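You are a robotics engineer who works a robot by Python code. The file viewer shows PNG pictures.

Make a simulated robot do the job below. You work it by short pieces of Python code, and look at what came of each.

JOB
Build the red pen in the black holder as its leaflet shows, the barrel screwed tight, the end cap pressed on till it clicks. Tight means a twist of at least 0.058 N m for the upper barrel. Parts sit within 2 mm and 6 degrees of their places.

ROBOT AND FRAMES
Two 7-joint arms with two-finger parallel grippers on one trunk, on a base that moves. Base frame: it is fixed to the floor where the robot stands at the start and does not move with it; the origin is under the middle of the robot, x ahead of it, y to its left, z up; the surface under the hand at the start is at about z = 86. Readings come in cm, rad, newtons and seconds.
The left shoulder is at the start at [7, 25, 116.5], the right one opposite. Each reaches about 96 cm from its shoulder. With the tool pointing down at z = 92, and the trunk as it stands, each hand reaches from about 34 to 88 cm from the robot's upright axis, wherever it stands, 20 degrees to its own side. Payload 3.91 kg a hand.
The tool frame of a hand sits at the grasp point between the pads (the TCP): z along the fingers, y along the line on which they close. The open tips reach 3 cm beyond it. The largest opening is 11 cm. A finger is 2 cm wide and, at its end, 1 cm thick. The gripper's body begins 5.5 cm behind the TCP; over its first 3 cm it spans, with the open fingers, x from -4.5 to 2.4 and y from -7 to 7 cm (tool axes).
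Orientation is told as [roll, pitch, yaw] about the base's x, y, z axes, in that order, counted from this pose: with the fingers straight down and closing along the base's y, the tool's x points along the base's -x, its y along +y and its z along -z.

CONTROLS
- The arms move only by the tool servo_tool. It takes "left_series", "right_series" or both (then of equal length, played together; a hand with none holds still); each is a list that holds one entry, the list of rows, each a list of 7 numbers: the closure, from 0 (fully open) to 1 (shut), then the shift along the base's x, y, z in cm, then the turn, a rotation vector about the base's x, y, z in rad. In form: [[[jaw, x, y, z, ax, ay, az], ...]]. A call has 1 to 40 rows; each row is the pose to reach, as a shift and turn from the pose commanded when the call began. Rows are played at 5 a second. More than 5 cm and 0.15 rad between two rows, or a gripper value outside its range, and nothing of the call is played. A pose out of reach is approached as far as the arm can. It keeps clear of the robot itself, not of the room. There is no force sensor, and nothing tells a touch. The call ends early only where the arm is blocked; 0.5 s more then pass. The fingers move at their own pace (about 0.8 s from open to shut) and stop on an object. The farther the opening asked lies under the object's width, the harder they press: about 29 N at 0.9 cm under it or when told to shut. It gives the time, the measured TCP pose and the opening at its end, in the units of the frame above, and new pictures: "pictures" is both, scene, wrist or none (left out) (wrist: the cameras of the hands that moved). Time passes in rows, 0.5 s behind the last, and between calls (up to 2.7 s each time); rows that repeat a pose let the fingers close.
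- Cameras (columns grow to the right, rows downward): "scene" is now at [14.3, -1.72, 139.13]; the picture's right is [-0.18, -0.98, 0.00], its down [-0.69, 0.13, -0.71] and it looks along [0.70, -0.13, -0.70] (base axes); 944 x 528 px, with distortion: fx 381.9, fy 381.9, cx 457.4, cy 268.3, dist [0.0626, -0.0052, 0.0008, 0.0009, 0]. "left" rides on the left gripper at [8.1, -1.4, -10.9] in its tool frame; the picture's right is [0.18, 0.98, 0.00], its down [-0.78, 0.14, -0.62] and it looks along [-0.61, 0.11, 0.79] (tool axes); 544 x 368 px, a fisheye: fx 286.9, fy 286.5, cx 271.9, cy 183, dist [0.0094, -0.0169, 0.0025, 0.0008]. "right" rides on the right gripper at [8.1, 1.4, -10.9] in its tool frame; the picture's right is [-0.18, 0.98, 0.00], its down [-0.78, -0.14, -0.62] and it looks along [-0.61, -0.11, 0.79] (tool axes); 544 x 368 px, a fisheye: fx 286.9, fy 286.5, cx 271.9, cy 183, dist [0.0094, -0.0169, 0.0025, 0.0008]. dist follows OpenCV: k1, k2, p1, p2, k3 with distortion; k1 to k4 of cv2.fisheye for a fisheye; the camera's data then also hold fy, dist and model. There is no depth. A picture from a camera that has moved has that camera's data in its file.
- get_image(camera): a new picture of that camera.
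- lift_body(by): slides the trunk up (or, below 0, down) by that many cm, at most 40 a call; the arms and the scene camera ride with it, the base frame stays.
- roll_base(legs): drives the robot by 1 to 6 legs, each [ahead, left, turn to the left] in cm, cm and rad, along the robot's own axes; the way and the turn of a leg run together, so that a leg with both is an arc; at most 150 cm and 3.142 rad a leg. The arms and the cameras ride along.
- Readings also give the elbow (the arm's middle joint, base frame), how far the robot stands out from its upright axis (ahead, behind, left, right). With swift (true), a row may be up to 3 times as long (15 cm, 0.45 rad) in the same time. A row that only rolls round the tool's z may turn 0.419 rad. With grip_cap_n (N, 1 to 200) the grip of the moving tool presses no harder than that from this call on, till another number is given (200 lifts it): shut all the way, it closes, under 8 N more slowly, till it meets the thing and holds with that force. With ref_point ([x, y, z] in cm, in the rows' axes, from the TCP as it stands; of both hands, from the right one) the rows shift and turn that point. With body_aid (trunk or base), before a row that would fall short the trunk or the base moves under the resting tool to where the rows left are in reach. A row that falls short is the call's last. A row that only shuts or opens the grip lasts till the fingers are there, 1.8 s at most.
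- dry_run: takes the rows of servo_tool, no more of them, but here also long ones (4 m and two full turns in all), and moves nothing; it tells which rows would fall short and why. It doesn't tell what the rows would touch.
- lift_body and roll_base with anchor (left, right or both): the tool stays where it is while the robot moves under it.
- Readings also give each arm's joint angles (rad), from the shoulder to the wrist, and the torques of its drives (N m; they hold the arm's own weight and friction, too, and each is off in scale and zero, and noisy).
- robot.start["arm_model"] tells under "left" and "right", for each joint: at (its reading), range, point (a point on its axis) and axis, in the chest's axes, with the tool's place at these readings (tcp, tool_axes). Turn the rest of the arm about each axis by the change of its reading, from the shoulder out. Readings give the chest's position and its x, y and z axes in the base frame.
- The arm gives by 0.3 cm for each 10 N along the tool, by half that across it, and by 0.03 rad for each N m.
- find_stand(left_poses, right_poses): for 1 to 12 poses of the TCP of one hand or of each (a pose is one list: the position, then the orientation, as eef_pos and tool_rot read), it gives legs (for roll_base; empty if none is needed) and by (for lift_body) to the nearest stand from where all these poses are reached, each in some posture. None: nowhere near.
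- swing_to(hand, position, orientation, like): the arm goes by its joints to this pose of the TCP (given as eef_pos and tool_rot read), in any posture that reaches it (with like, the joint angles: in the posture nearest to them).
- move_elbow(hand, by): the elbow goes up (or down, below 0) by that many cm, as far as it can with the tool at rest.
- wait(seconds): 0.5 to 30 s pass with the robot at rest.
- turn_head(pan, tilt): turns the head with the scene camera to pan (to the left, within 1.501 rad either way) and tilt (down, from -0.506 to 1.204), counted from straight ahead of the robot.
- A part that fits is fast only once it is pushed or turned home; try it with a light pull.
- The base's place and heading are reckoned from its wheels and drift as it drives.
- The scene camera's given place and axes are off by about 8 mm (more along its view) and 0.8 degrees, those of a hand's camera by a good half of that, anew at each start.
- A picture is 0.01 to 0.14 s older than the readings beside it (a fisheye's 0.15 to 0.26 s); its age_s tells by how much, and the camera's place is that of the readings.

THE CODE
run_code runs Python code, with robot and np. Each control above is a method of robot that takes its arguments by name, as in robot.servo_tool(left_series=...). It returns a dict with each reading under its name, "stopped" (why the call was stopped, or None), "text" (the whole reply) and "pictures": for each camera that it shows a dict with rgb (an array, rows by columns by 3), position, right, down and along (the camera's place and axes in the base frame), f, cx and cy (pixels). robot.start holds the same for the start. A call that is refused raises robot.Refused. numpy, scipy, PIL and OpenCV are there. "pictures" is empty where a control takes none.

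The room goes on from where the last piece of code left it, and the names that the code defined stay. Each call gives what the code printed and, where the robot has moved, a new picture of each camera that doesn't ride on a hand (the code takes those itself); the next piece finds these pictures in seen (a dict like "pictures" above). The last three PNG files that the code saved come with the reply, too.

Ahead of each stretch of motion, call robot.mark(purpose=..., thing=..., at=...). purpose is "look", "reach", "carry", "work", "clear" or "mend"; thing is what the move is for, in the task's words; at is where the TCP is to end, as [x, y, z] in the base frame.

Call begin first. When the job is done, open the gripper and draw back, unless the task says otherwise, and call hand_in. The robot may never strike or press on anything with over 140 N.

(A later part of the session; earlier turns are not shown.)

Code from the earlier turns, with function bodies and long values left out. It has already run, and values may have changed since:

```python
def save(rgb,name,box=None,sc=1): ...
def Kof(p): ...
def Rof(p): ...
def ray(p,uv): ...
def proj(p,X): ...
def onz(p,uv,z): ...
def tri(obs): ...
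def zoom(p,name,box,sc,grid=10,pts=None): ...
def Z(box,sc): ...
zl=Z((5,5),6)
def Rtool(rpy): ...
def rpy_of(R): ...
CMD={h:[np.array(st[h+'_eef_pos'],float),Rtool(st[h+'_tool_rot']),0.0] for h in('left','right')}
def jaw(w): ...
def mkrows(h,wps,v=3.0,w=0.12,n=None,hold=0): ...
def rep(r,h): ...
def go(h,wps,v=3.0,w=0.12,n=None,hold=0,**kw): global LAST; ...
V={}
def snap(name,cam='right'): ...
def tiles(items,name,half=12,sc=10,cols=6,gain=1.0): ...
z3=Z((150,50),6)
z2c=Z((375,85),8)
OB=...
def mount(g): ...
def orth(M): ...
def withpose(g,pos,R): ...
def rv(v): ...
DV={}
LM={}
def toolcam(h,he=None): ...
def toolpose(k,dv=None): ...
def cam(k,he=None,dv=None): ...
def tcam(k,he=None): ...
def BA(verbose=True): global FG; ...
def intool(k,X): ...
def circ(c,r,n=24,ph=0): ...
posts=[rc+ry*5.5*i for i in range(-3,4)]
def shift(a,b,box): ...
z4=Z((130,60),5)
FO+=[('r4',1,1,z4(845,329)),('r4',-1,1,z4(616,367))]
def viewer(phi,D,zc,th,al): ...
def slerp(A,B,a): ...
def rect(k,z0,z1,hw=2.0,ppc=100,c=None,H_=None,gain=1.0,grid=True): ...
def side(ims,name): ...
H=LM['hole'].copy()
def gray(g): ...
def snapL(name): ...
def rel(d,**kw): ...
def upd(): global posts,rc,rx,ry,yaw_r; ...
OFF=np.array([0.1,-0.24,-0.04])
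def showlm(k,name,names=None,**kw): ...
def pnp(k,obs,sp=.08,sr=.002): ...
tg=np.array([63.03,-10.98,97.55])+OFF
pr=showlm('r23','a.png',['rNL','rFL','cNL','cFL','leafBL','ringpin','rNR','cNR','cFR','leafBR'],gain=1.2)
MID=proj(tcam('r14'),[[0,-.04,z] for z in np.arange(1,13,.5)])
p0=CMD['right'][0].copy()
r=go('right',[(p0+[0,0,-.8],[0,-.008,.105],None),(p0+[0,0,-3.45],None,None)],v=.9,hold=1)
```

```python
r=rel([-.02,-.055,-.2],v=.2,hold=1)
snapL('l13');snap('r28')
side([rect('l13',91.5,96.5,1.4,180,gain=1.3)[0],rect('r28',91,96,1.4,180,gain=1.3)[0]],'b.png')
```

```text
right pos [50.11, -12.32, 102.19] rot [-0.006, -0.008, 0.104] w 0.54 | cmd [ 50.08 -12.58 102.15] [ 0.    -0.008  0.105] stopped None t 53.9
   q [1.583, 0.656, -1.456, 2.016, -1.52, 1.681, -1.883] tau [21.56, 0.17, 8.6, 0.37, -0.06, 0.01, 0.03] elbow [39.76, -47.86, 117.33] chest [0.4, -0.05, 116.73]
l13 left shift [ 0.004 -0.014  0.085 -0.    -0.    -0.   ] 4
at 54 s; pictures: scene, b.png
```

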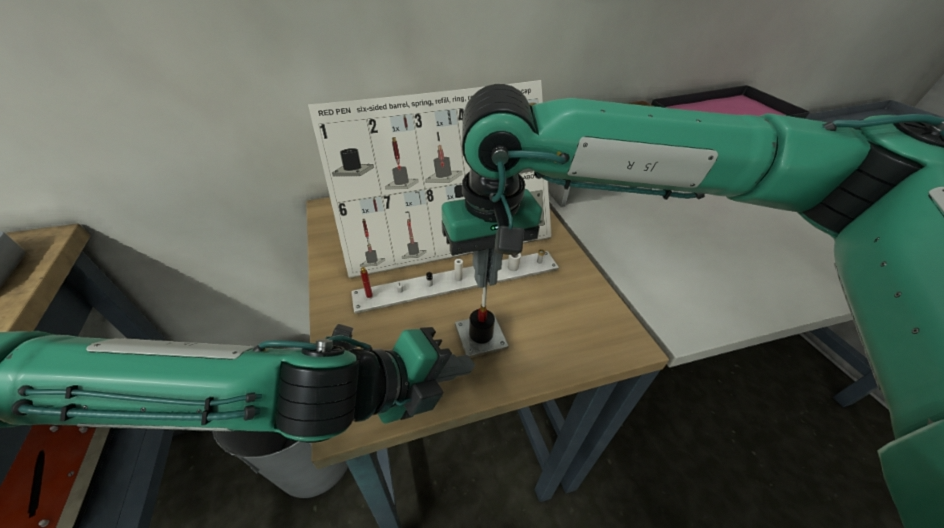

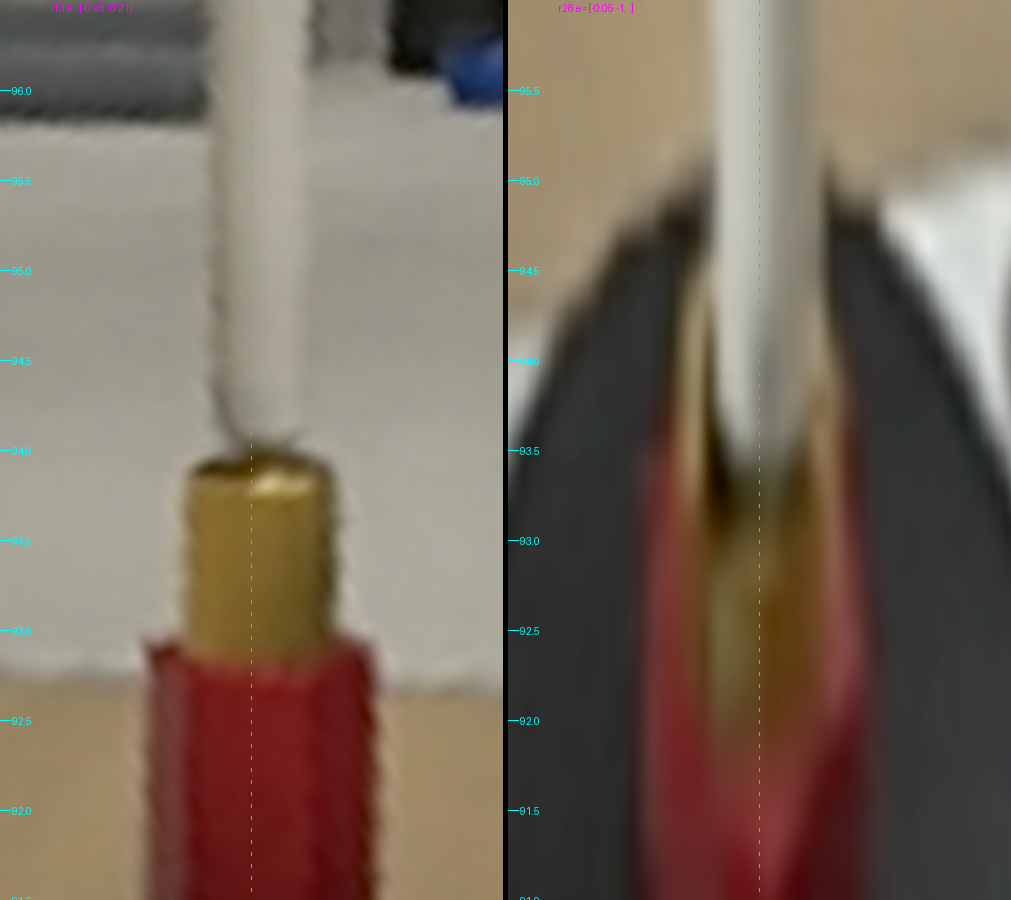

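```python
r=rel([0,.015,-1.0],v=.4)
snap('r29');d,cc=shift(V['r28'],V['r29'],(268,148,287,175));print(d,cc)
snapL('l14')
if abs(d[1])<.5:
    r=rel([0,0,-2.7],v=.6,hold=1)
    snap('r30');print(shift(V['r28'],V['r30'],(268,148,287,175)));snapL('l15')
    side([rect('l14',91.5,99.5,1.4,110,gain=1.3)[0],rect('l15',91.5,99.5,1.4,110,gain=1.3)[0],rect('r30',91,99,1.4,110,gain=1.3)[0]],'b.png')
```

```text
right pos [50.07, -12.29, 101.26] rot [-0.006, -0.008, 0.104] w 0.54 | cmd [ 50.08 -12.56 101.15] [ 0.    -0.008  0.105] stopped None t 55.4
   q [1.567, 0.658, -1.464, 2.018, -1.539, 1.669, -1.885] tau [21.81, -0.57, 8.98, 0.17, 0.05, 0.13, -0.01] elbow [39.68, -47.83, 116.72] chest [0.4, -0.06, 116.73]
[0.321 1.44 ] 0.9375339626287634
l14 left shift [ 0.007 -0.003  0.088 -0.    -0.     0.   ] 4
at 55 s; pictures: scene
```

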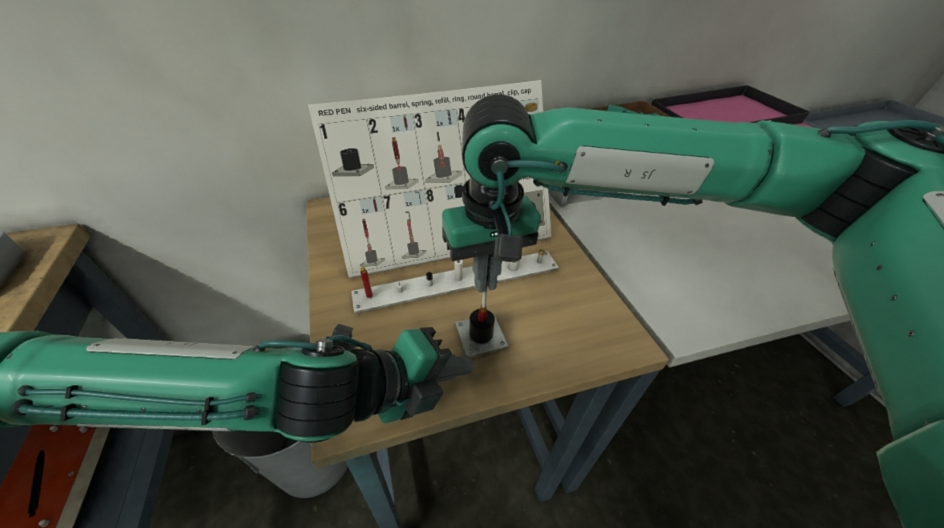

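```python
side([zoom(V[k],None,(255,95,300,185),10,10) for k in('r28','r29')]+[rect('l14',91.5,99.5,1.4,110,gain=1.3)[0]],'a.png')
```

```text
at 55 s; pictures: a.png
```

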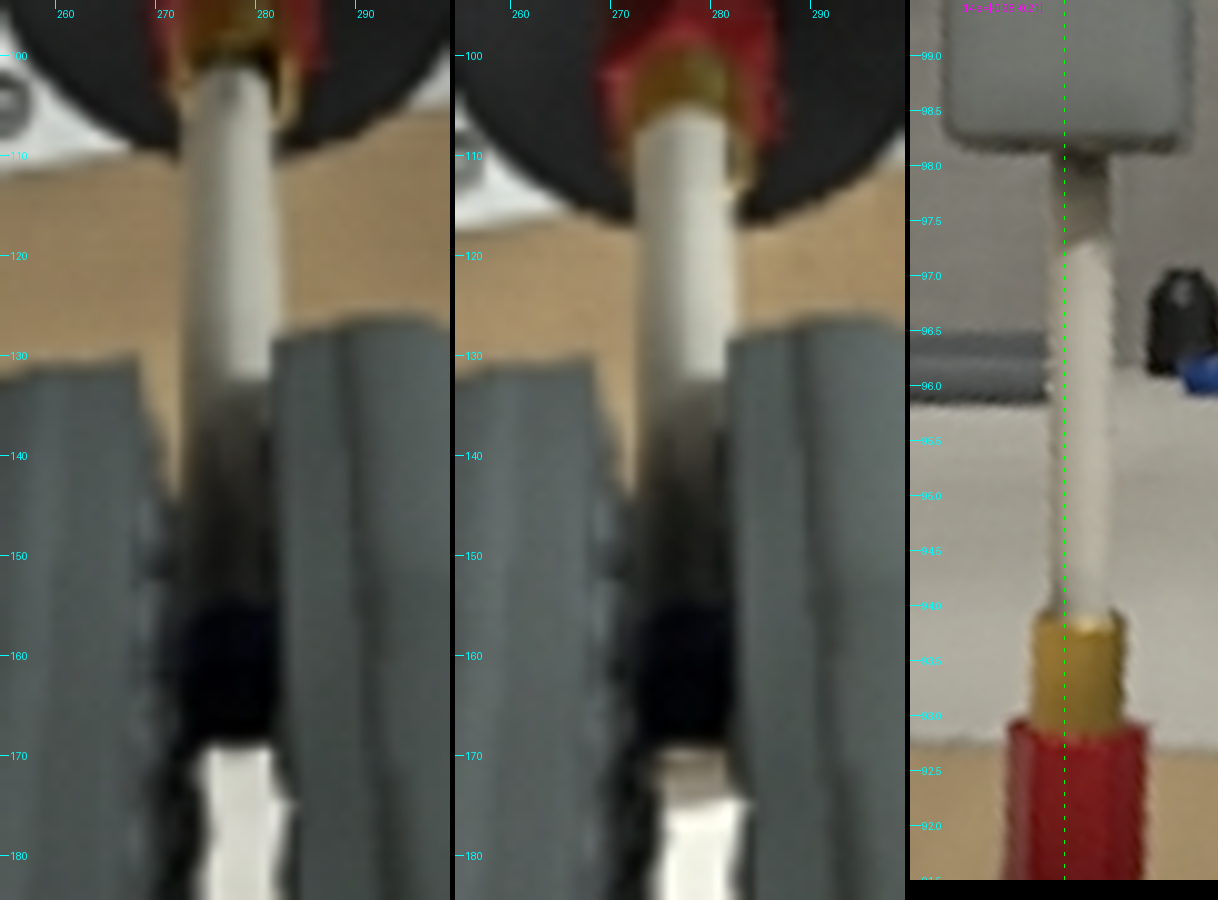

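```python
p0=CMD['right'][0].copy()
r=go('right',[(p0+[.07,.02,-.5],None,None),(p0+[.07,.02,-2.7],None,None)],v=.6,hold=1)
snap('r30');snapL('l15')
side([zoom(V['r30'],None,(255,95,300,185),10,10),rect('l15',91.5,99.5,1.4,110,gain=1.3)[0]],'b.png')
```

```text
right pos [50.07, -12.22, 98.6] rot [-0.006, -0.008, 0.104] w 0.54 | cmd [ 50.15 -12.54  98.45] [ 0.    -0.008  0.105] stopped None t 57.1
   q [1.546, 0.658, -1.506, 2.019, -1.578, 1.625, -1.887] tau [21.14, -0.01, 8.79, 0.48, -0.09, -0.02, 0.04] elbow [39.89, -47.97, 115.72] chest [0.4, -0.12, 116.49]
l15 left shift [ 0.007 -0.011  0.085 -0.    -0.    -0.   ] 4
at 57 s; pictures: scene, b.png
```

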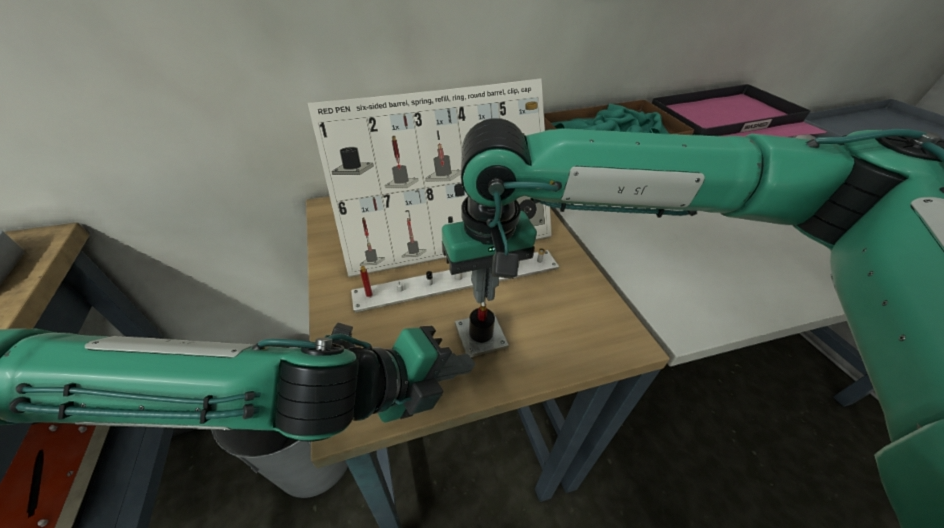

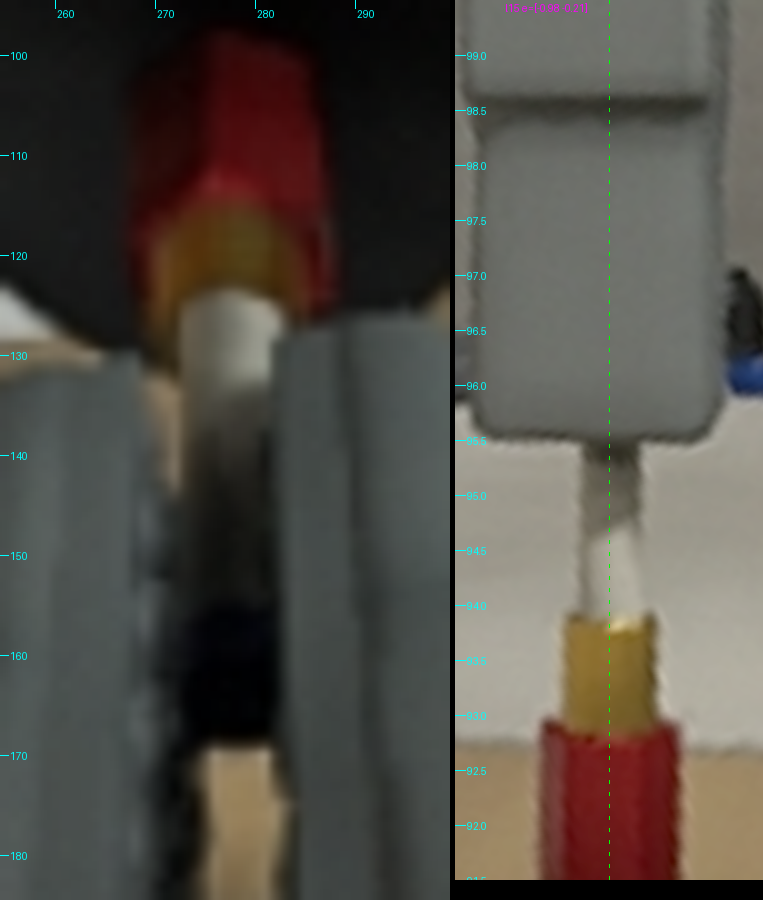

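```python
robot.mark(purpose='clear',thing='refill',at=[50.2,-12.4,102])
p0=CMD['right'][0].copy()
r=go('right',[(p0,None,jaw(1.8))],n=1,hold=2)
snap('r31')
r=go('right',[(p0+[0.1,0,3.6],[0,0,.105],jaw(2.0))],v=2,hold=0)
snapL('l16');snap('r32')
side([rect('r31',91,99,1.4,120,gain=1.6)[0],rect('l16',91,99,1.4,120,gain=1.3)[0],rect('r32',91,99,1.4,120,gain=1.6)[0]],'b.png')
side([rect(k,86,91,1.2,110,H_=posts[0],gain=1.0)[0] for k in('r1','r3','r4','r23','r32')],'a.png')
```

```text
right pos [50.07, -12.26, 98.6] rot [0.004, -0.009, 0.105] w 1.83 | cmd [ 50.15 -12.54  98.45] [ 0.    -0.008  0.105] stopped None t 58.0
   q [1.545, 0.663, -1.504, 2.021, -1.578, 1.618, -1.89] tau [21.53, -0.17, 8.81, 0.79, 0.01, 0.02, 0.04] elbow [39.73, -47.94, 115.87] chest [0.39, -0.12, 116.49]
right pos [50.1, -12.29, 102.1] rot [-0.004, -0.006, 0.105] w 1.92 | cmd [ 50.25 -12.54 102.05] [0.    0.    0.105] stopped None t 59.4
   q [1.595, 0.656, -1.464, 2.011, -1.511, 1.674, -1.888] tau [22.34, 0.28, 9.0, 0.06, 0.05, 0.1, 0.03] elbow [39.68, -47.93, 117.33] chest [0.4, -0.12, 116.49]
l16 left shift [ 0.002 -0.012  0.078 -0.    -0.     0.   ] 4
at 59 s; pictures: scene, b.png, a.png
```

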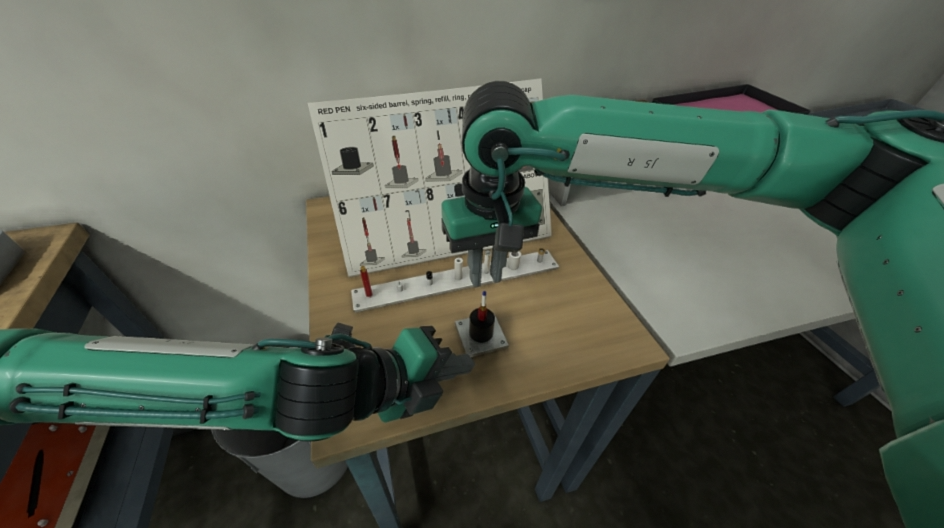

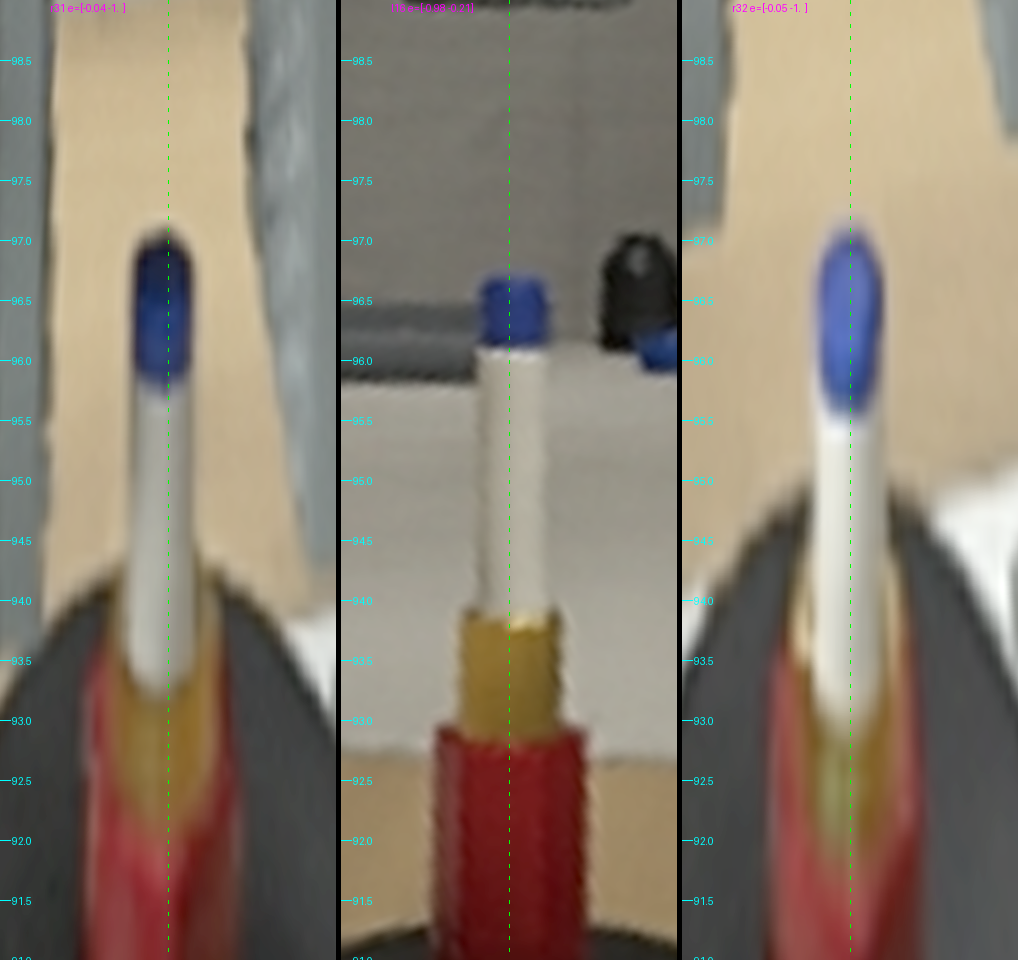

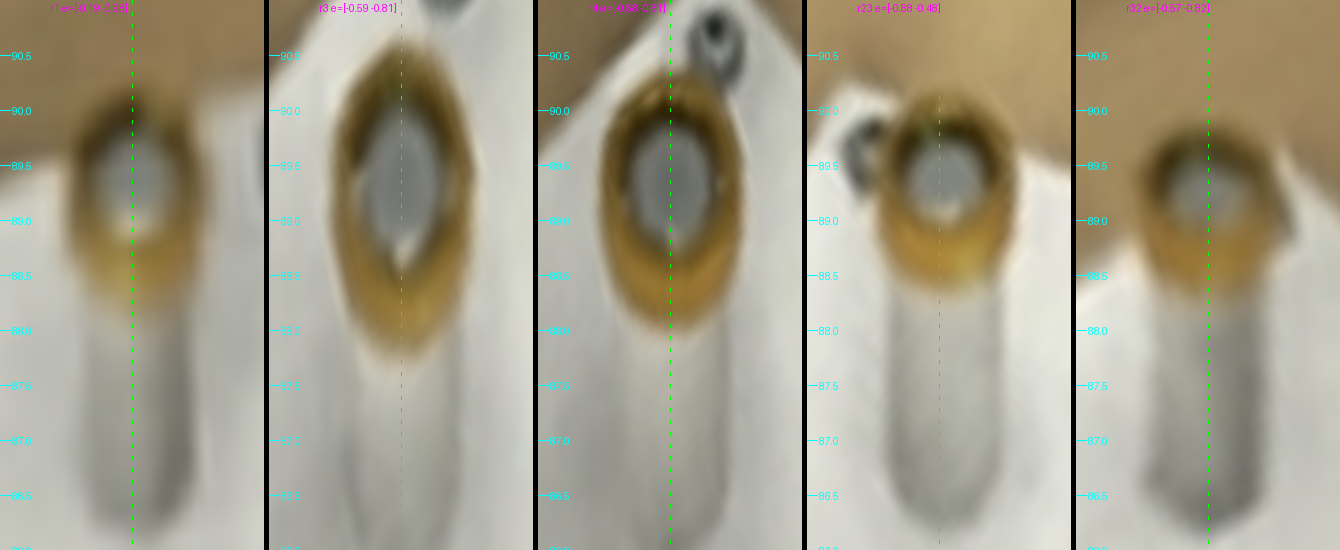

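```python
RG=np.array([posts[0][0]+.02,posts[0][1]-.03,89.12])
tg=np.array([RG[0],RG[1],92.04])+OFF+[0,0,-.04]
robot.mark(purpose='reach',thing='ring',at=list(map(float,tg)))
r=go('right',[([55,-17.5,101.3],None,jaw(2.2)),(tg+[-.6,.6,4.2],None,None),(tg+[0,0,2.8],None,None),(tg+[0,0,1.0],None,None)],v=3,hold=2)
snap('r33')
pr=showlm('r33','a.png',['rNL','rFL','cNL','cFL','leafBL','ringpin','rNR','rFR','cNR','cFR','leafBR'],gain=1.2);print(pr)
zoom(V['r33'],'b.png',(205,90,335,175),10,10,MID)
save(V['r33']['rgb'],'r.png',None,2)
```

```text
right pos [64.78, -27.45, 93.04] rot [0.005, -0.002, 0.107] w 2.17 | cmd [ 64.8  -27.59  92.96] [0.    0.    0.105] stopped None t 62.5
   q [1.452, 0.789, -1.513, 1.564, -1.655, 1.538, -2.473] tau [23.88, 1.07, 9.43, 1.66, -0.02, 0.06, 0.05] elbow [36.55, -51.98, 113.67] chest [0.45, 0.01, 116.91]
{'ringpin': array([279.006, 136.206]), 'rNR': array([237.45 ,  97.882]), 'rFR': array([249.35 , 145.399]), 'cNR': array([222.952,  88.011]), 'cFR': array([241.332, 155.629]), 'leafBR': array([218.488, 202.248])}
at 63 s; pictures: scene, a.png, b.png, r.png
```

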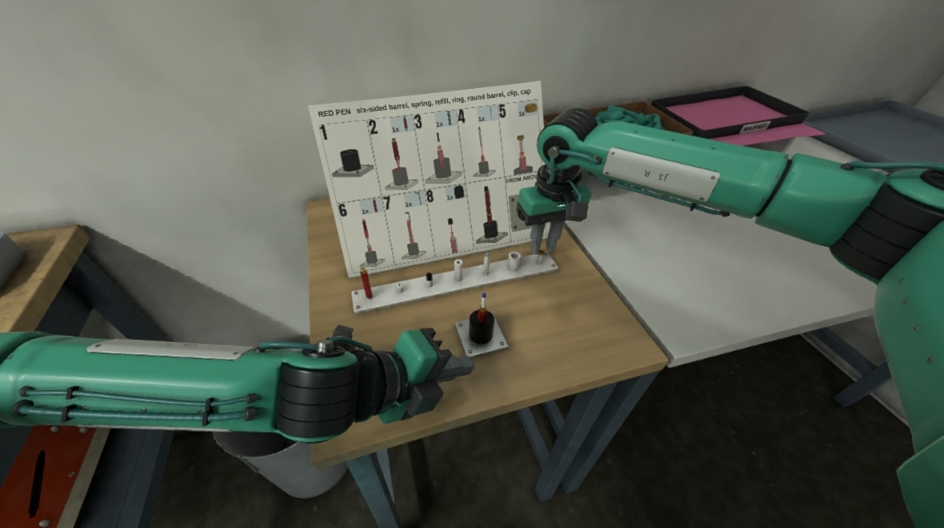

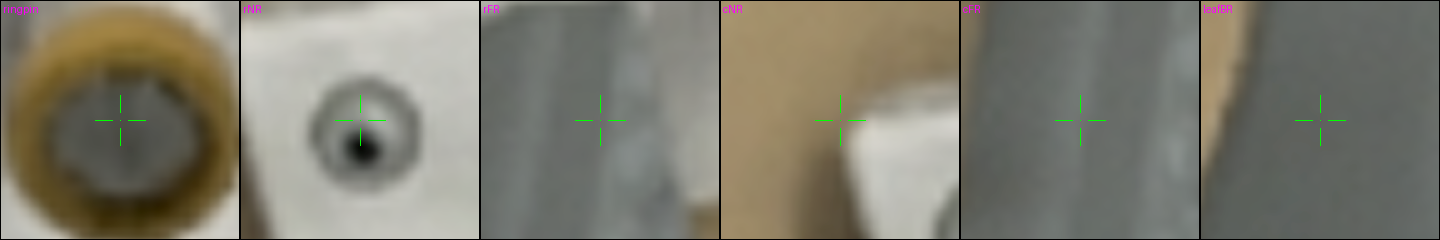

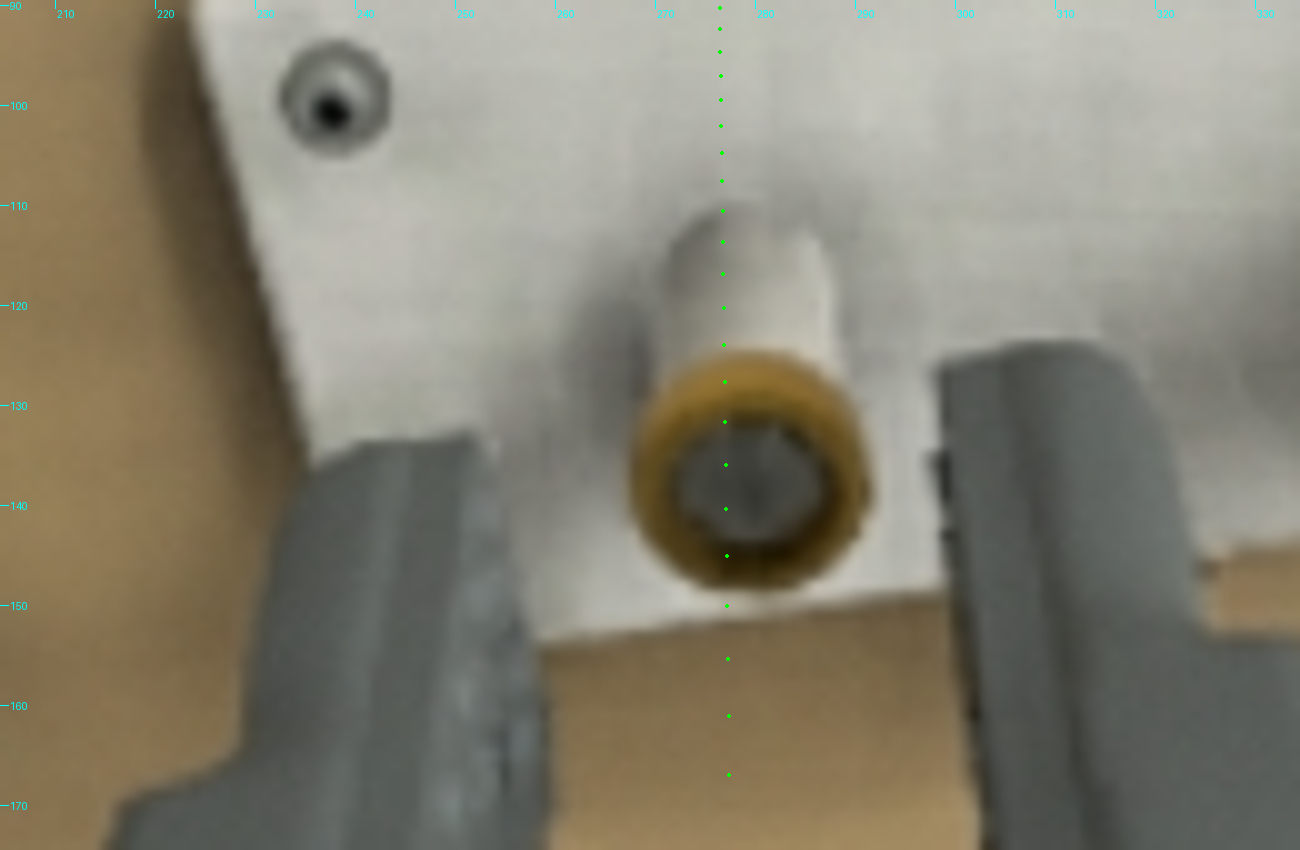

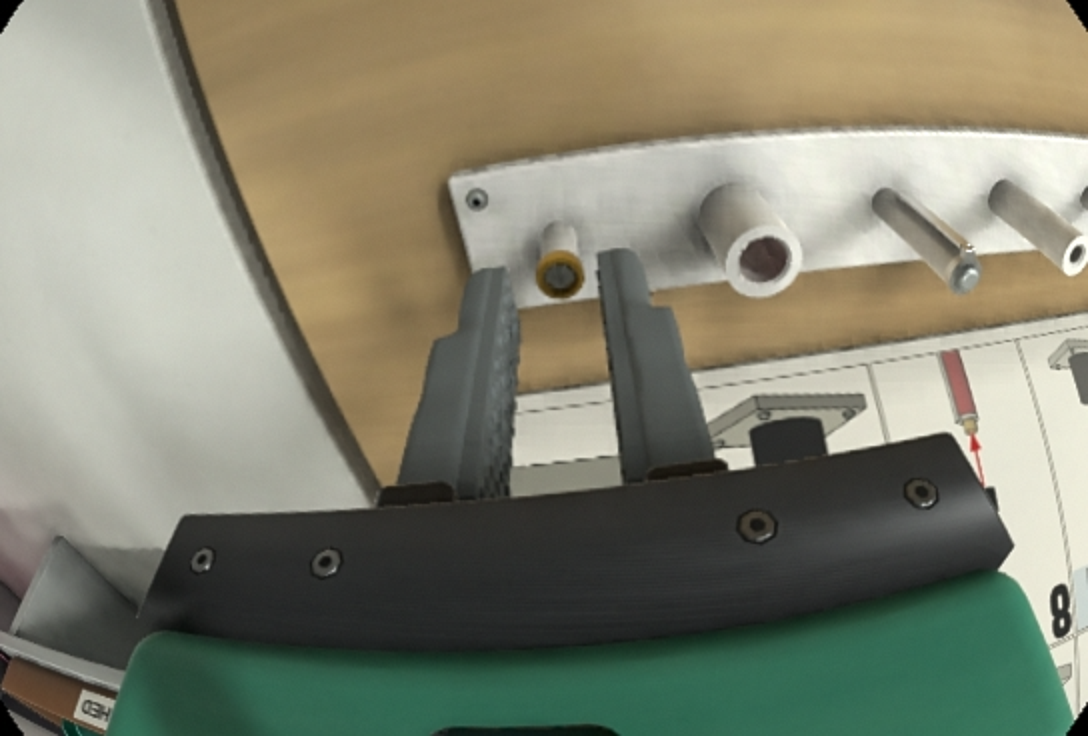

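```python
pr23={'rNL':(482.535+.6,54.266-.8),'cNL':(488.455+.7,46.094-.7),'leafBL':(478.562+.3,129.098-.6),'ringpin':(93.806-.6,138.132-.5),'rNR':(83.163-.5,115.42-.2),'cNR':(75.96-.2,110.053-.4),'cFR':(95.897-.3,151.246-.4),'leafBR':(95.204-.5,183.713-.4)}
for n,uv in pr23.items(): OB[n]['r23']=uv
OB['hFR']['r14']=(54.2,28.2);OB['hcFR']['r14']=(52,41.5)
for n,d in dict(ringpin=(.5,1.4),rNR=(.5,1.4),cNR=(.4,.3)).items(): OB[n]['r33']=tuple(pr[n]+d)
OB['cuptop']={'r33':(381.3,129),'r8':(194.7,232),'r14':(25.8,186.5),'r23':(0,0)}
OB['clippin']={'r33':(483,138.3),'r3':z3(1224,350),'r4':z4(1267,375),'r14':(49.6,191.3),'r23':(0,0),'l0':zl(294,298)}
OB['tubetop']={'r33':(537,127),'r23':(277.3,106.9),'r2':z2c(272,503),'r14':(104,177),'r3':(423.5,97.5)}
OB['captop']={'r14':(187.3,145),'r2':z2c(607,383),'r3':(469,86.5),'r23':(0,0),'r8':(352.3,211),'l0':zl(726,224)}
for n in['cuptop','clippin','captop']:
    X=tri([(cam(v),uv) for v,uv in OB[n].items() if v!='r23'])[0];OB[n]['r23']=tuple(proj(cam('r23'),X));print(n,X)
tiles([(n+' '+v,V[v],uv) for n in['cuptop','clippin','tubetop','captop'] for v,uv in OB[n].items()],'a.png',half=20,sc=6,gain=1.2)
```

```text
cuptop [ 64.101 -21.852  89.777]
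clippin [ 63.53  -16.389  91.751]
captop [62.409 -5.518 89.195]
at 63 s; pictures: a.png
```

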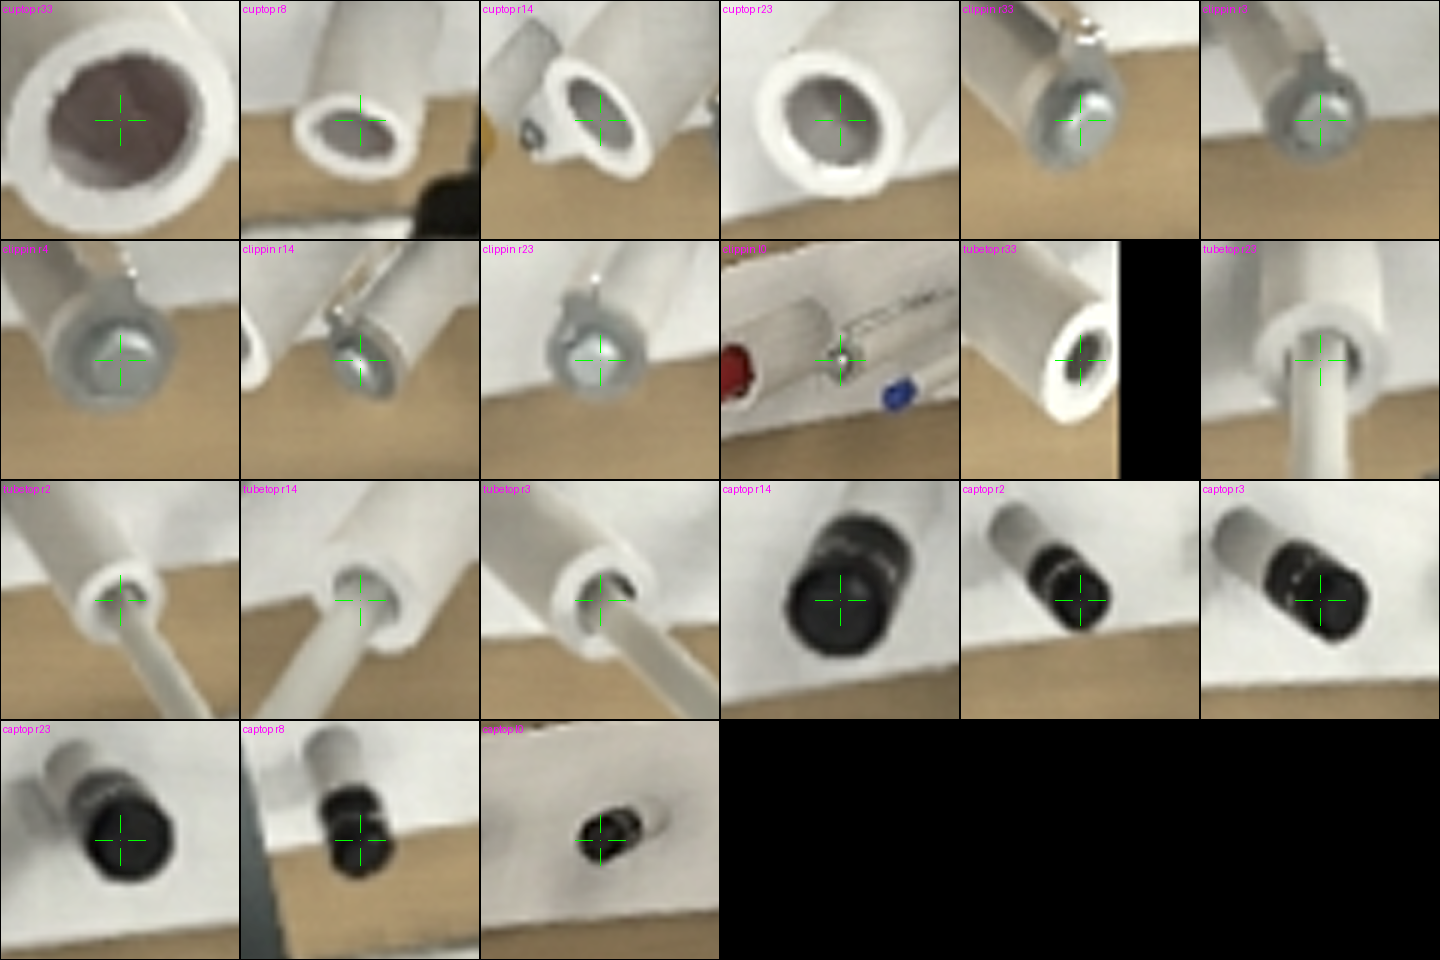

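```python
def adj(n,**kw):
    for v,d in kw.items(): OB[n][v]=tuple(np.array(OB[n][v])+d)
adj('cuptop',r33=(.9,.2),r8=(-.8,2.5),r14=(.2,-.8),r23=(-1.2,.3))
adj('clippin',r33=(.3,0),r4=(.3,0),r14=(0,.3),r23=(-1,.2))
adj('tubetop',r33=(.2,-.3),r23=(.3,0),r2=(0,.3),r14=(1,-.2),r3=(1,.2))
adj('captop',r14=(-.3,1.3),r2=(.5,.3),r3=(2.5,1),r23=(1.5,-.3),r8=(0,1.3))
z33=Z((205,90),10)
FO+=[('r33',1,1,z33(937,363)),('r33',-1,1,z33(480,430))]
oldL=DV['l2'].copy();oldH=H.copy()
BA();upd();H=LM['hole'].copy();print(H-oldH,DV['l2']-oldL)
print(toolpose('r33')[0],rpy_of(toolpose('r33')[1]),intool('r33',LM['ringpin']))
MID=proj(tcam('r14'),[[0,-.04,z] for z in np.arange(1,13,.5)])
c0=LM['ringpin'].copy()
ims=[]
for k in('r4','r23','r33'):
    pts=np.r_[circ([c0[0],c0[1],89.38],.61,24),circ([c0[0],c0[1],88.9],.61,24)];uv=proj(cam(k),c0).astype(int)
    ims.append(zoom(V[k],None,(uv[0]-16,uv[1]-17,uv[0]+16,uv[1]+15),14,0,proj(cam(k),pts)))
side(ims,'a.png')
```

```text
cost 103.62768915606608 274 HE {'right': [-0.4737, -0.4278, 1.0003, 0.0097, -0.0019, -0.004], 'left': [1.0545, 0.3301, -0.1696, -0.0064, -0.0006, -0.007]} sd [0.04  0.023 0.045 0.001 0.002 0.001 0.053 0.044 0.046 0.002 0.003 0.002] FG [0.952 0.086]
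l0 {'rNR': [0.1, 0.1], 'rNL': [0.1, -0.2], 'lbtop': [-0.2, 0.2], 'cNR': [0.2, -0.5], 'cFR': [0.1, 0.1], 'cNL': [0.2, 0.2], 'leafBL': [-0.1, -0.0], 'rFL': [-0.0, 0.0], 'cFL': [-0.4, 0.1], 'clippin': [-0.2, 0.2], 'captop': [0.2, -0.4]} [ 0.008 -0.016  0.007  0.    -0.    -0.001]
l2 {'rNR': [0.2, 0.2], 'hNR': [0.1, 0.2], 'hNL': [-0.3, -0.2], 'hFR': [-0.2, 0.2], 'hole': [0.0, 0.0], 'cNR': [-0.1, -0.4], 'hcNL': [-0.0, -0.1], 'hcNR': [-0.0, 0.0], 'hcFR': [0.1, -0.0]} [-0.05   0.071 -0.149  0.     0.001  0.   ]
r0 {'rNR': [0.1, 0.1], 'rFR': [-0.1, -0.1], 'rNL': [-0.3, 0.1], 'hNR': [0.2, 0.0], 'hNL': [-0.0, 0.0], 'hole': [-0.0, -0.0], 'lbtop': [-0.3, 0.1], 'ringpin': [0.3, 0.3], 'cNR': [0.0, 0.4], 'cFR': [0.5, -0.3], 'cNL': [-0.3, -0.0], 'leafBR': [-0.1, -0.2], 'leafBL': [0.1, -0.2]} [ 0.119  0.067 -0.005  0.    -0.002  0.001]
r1 {'rNR': [0.3, 0.0], 'rFR': [0.1, 0.0], 'rNL': [-0.1, -0.1], 'hNR': [-0.1, -0.0], 'hNL': [-0.2, 0.0], 'hFR': [-0.1, 0.1], 'hole': [-0.1, -0.2], 'lbtop': [-0.0, -0.2], 'ringpin': [-0.2, 0.2], 'cNR': [-0.1, 0.3], 'cFR': [0.1, -0.4], 'cNL': [0.1, 0.4], 'leafBR': [-0.0, 0.1], 'leafBL': [-0.1, -0.4], 'hcNL': [0.2, -0.0], 'hcNR': [0.1, 0.4], 'hcFR': [-0.1, 0.0]} [ 0.1   -0.021 -0.082 -0.002 -0.001  0.001]
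r14 {'rNL': [0.0, 0.1], 'hFR': [-0.0, 0.2], 'cNL': [-0.0, -0.0], 'leafBL': [0.0, 0.1], 'rFL': [-0.1, -0.0], 'cFL': [0.1, -0.1], 'hcFR': [0.1, -0.2], 'cuptop': [-0.3, -0.1], 'clippin': [-0.1, 0.9], 'tubetop': [0.1, -0.7], 'captop': [0.1, 0.1]} [-0.031  0.018  0.04  -0.002 -0.    -0.001]
r2 {'rNR': [0.0, 0.1], 'rNL': [0.1, 0.2], 'hFR': [0.1, -0.0], 'lbtop': [-0.2, -0.1], 'cNR': [-0.2, 0.1], 'cNL': [0.5, -0.1], 'leafBL': [-0.0, 0.0], 'hFL': [0.2, -0.4], 'tubetop': [0.0, 0.1], 'captop': [-0.2, -0.1]} [-0.281 -0.1    0.322  0.002  0.002  0.001]
r23 {'rNR': [0.1, -0.0], 'rNL': [0.0, 0.1], 'ringpin': [0.1, 0.2], 'cNR': [-0.3, -0.0], 'cFR': [-0.0, 0.1], 'cNL': [-0.1, 0.0], 'leafBR': [0.1, 0.1], 'leafBL': [0.1, 0.0], 'cuptop': [0.1, -0.2], 'clippin': [0.3, -0.4], 'tubetop': [-0.2, 0.2], 'captop': [-0.2, 0.1]} [ 0.051  0.004 -0.045 -0.    -0.001 -0.   ]
r3 {'rNR': [-0.0, 0.1], 'rFR': [-0.1, 0.1], 'lbtop': [0.1, -0.1], 'ringpin': [-0.0, 0.0], 'cNR': [-0.3, -0.3], 'cFR': [0.1, 0.3], 'leafBR': [0.1, -0.2], 'leafBL': [-0.2, -0.0], 'clippin': [0.3, 0.0], 'tubetop': [-0.1, 0.2], 'captop': [0.1, -0.2]} [-0.009  0.073  0.019 -0.002  0.001 -0.   ]
r33 {'rNR': [-0.1, -0.3], 'ringpin': [0.0, -0.3], 'cNR': [0.1, 0.5], 'cuptop': [-0.1, 0.2], 'clippin': [-0.1, -0.2], 'tubetop': [0.3, 0.1]} [-0.053 -0.02   0.003  0.001  0.     0.001]
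r4 {'rNR': [0.0, -0.1], 'rFR': [0.1, 0.1], 'lbtop': [0.1, 0.1], 'ringpin': [0.0, 0.1], 'cNR': [-0.2, -0.3], 'cFR': [0.0, -0.0], 'leafBR': [-0.1, 0.1], 'clippin': [-0.3, -0.0]} [ 0.008 -0.059  0.001 -0.001  0.    -0.001]
r8 {'rNR': [-0.1, 0.1], 'rNL': [-0.1, -0.0], 'hNR': [0.1, 0.0], 'hNL': [0.0, -0.1], 'hFR': [0.2, 0.1], 'hole': [-0.1, 0.4], 'ringpin': [-0.2, -0.4], 'cNR': [0.1, -0.2], 'cNL': [0.0, -0.1], 'hFL': [0.0, 0.1], 'hcNL': [-0.2, -0.1], 'hcNR': [-0.1, -0.2], 'hcFR': [-0.0, 0.1], 'cuptop': [0.2, -0.0], 'captop': [0.2, 0.3]} [ 0.02  -0.018  0.032  0.001  0.001  0.001]
s0 {'rNR': [0.1, -0.1], 'rFR': [0.2, 0.2], 'rNL': [-0.1, 0.2], 'hNR': [-0.0, -0.2], 'hNL': [-0.0, -0.1], 'hole': [-0.1, 0.4], 'lbtop': [-0.0, -0.0], 'cNR': [-0.1, 0.1], 'cFR': [-0.1, 0.1], 'cNL': [0.1, -0.1], 'leafBR': [0.1, -0.2], 'leafBL': [-0.0, -0.3], 'rFL': [-0.1, 0.3], 'cFL': [0.0, 0.1], 'hFL': [0.3, -0.3]} [-0.03  -0.091 -0.86  -0.004  0.001  0.002]
F [[-0.1, -0.1], [-0.6, 0.7], [-0.1, -0.2], [0.4, 0.0], [-0.2, 0.1], [0.0, -1.6], [0.5, -0.3], [-0.1, -0.9], [0.2, 0.2], [1.2, 0.8], [0.1, 0.0], [0.0, -0.4], [0.1, -0.0], [0.4, -0.3], [0.7, 1.2], [0.2, -0.1], [0.2, -0.1], [0.2, 0.2], [-0.0, -0.7], [0.3, 0.4], [-1.3, -0.1], [-0.3, 0.0], [-0.2, 0.1]] 0
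rNR [ 63.23 -29.72  86.84]
rFR [ 66.6  -29.36  86.84]
rNL [59.29  7.46 86.85]
hNR [ 47.65 -15.3   86.84]
hNL [47.08 -9.94 86.85]
hFR [ 53.01 -14.73  86.85]
hole [ 50.03 -12.32  90.75]
lbtop [ 64.21 -21.9   93.82]
ringpin [ 64.69 -27.35  89.3 ]
cNR [ 62.55 -30.53  86.68]
cFR [ 67.45 -30.02  86.69]
cNL [58.45  8.17 86.68]
leafBR [ 71.76 -32.44  86.48]
leafBL [67.06  9.28 86.62]
rFL [62.66  7.82 86.85]
cFL [63.35  8.69 86.69]
hFL [52.44 -9.37 86.85]
hcNL [46.23 -9.22 86.75]
hcNR [ 47.03 -16.14  86.72]
hcFR [ 53.87 -15.38  86.7 ]
cuptop [ 64.08 -21.85  89.92]
clippin [ 63.52 -16.4   91.81]
tubetop [ 62.94 -10.97  91.16]
captop [62.38 -5.49 89.39]
[ 0.006 -0.004  0.013] [ 0.004 -0.005  0.011 -0.    -0.    -0.   ]
[ 64.727 -27.47   93.043] [ 0.006 -0.002  0.108] [0.033 0.096 3.743]
at 63 s; pictures: a.png
```

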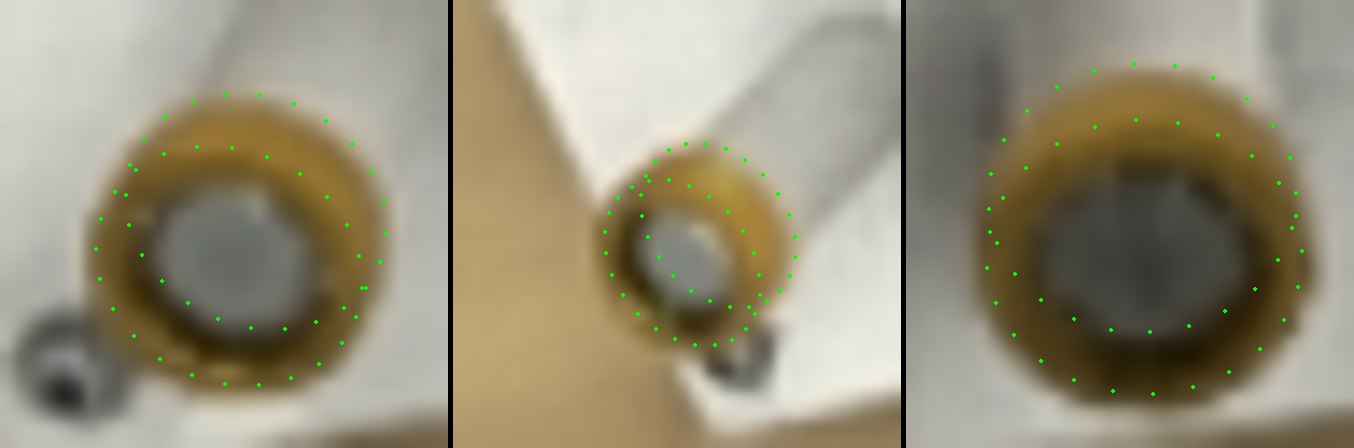

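```python
p0=CMD['right'][0]+[-.03,.125,-.97]
r=go('right',[(p0,None,jaw(1.8))],v=.5,hold=1)
snap('r34')
obs=[]
for n,hw in dict(rNR=9,cuptop=18,clippin=10).items():
    a=proj(cam('r33'),LM[n]);b=proj(cam('r34'),LM[n]);print(n,b)
pr=showlm('r34','a.png',['ringpin','rNR','cNR','cuptop','clippin'],half=20,sc=6,gain=1.2)
zoom(V['r34'],'b.png',(235,110,325,175),10,10,MID)
```

```text
right pos [64.76, -27.36, 92.06] rot [-0.002, 0.004, 0.108] w 1.86 | cmd [ 64.77 -27.47  91.99] [0.    0.    0.105] stopped None t 63.7
   q [1.44, 0.78, -1.52, 1.559, -1.665, 1.529, -2.471] tau [23.71, 1.42, 9.4, 1.35, -0.04, -0.03, 0.01] elbow [36.46, -51.4, 113.17] chest [0.46, 0.01, 116.91]
rNR [234.952 105.052]
cuptop [386.764 138.692]
clippin [492.634 148.437]
at 64 s; pictures: scene, a.png, b.png
```

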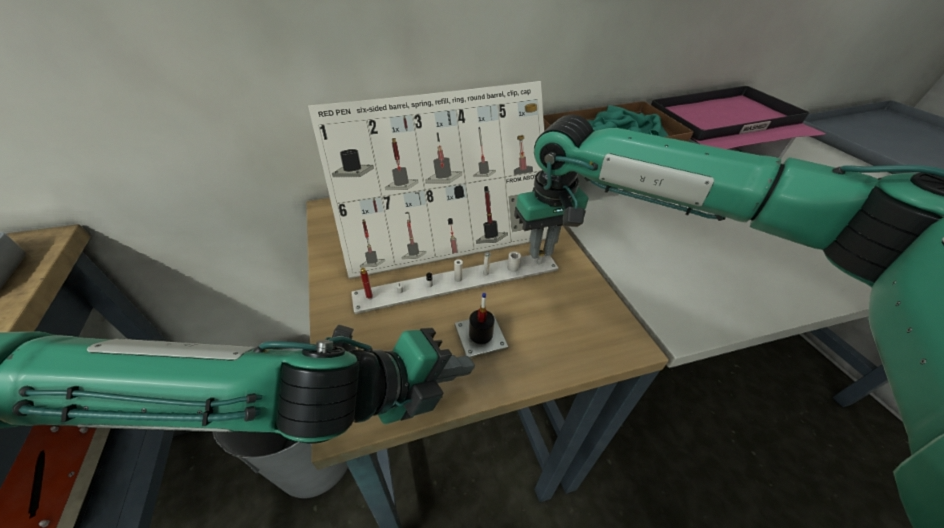

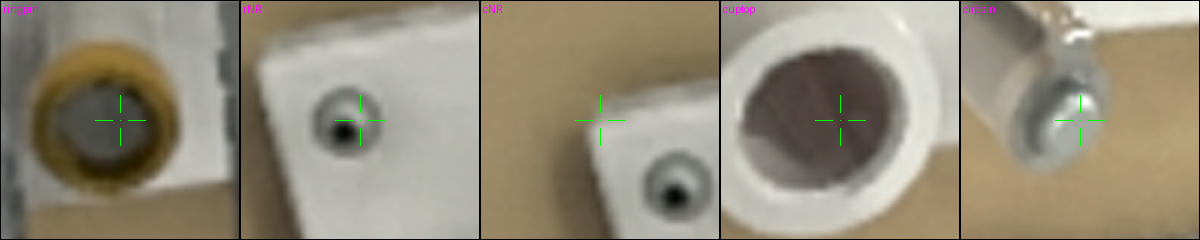

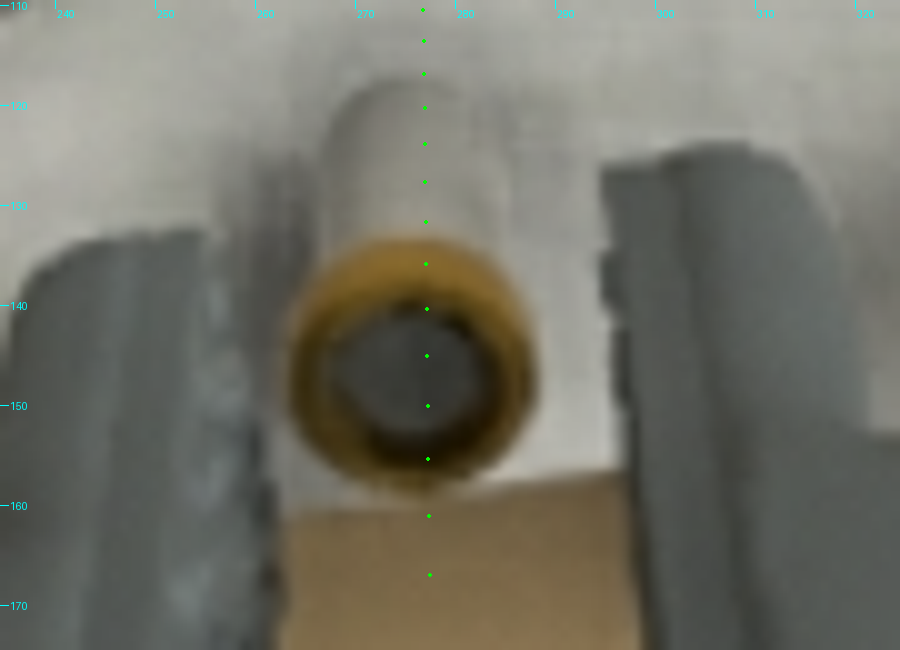

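```python
p0=CMD['right'][0]+[0,-.02,0]
r=go('right',[(p0,None,1.0)],n=1,hold=2,grip_cap_n=10)
snap('r35')
assert 1.0<r['right_gripper_width']<1.4
robot.mark(purpose='carry',thing='ring',at=[50.1,-12.3,96.1])
r=go('right',[(p0+[0,0,1.6],None,None)],v=.6)
snap('r36')
side([zoom(V[k],None,(245,110,310,175),10,10,MID) for k in('r35','r36')],'a.png')
```

```text
right pos [64.79, -27.37, 92.1] rot [-0.003, 0.0, 0.106] w 1.19 | cmd [ 64.77 -27.49  91.99] [0.    0.    0.105] stopped None t 65.1
   q [1.44, 0.78, -1.52, 1.56, -1.67, 1.529, -2.47] tau [24.81, -0.19, 9.76, 1.9, 0.24, -0.17, 0.02] elbow [36.8, -51.53, 113.23] chest [0.46, -0.02, 116.91]
right pos [64.64, -27.15, 93.66] rot [-0.002, 0.0, 0.109] w 1.19 | cmd [ 64.77 -27.49  93.59] [0.    0.    0.105] stopped None t 66.5
   q [1.461, 0.782, -1.51, 1.567, -1.655, 1.553, -2.466] tau [24.41, 0.79, 9.46, 1.32, 0.06, 0.11, 0.04] elbow [36.28, -51.9, 113.92] chest [0.45, 0.02, 116.91]
at 66 s; pictures: scene, a.png
```

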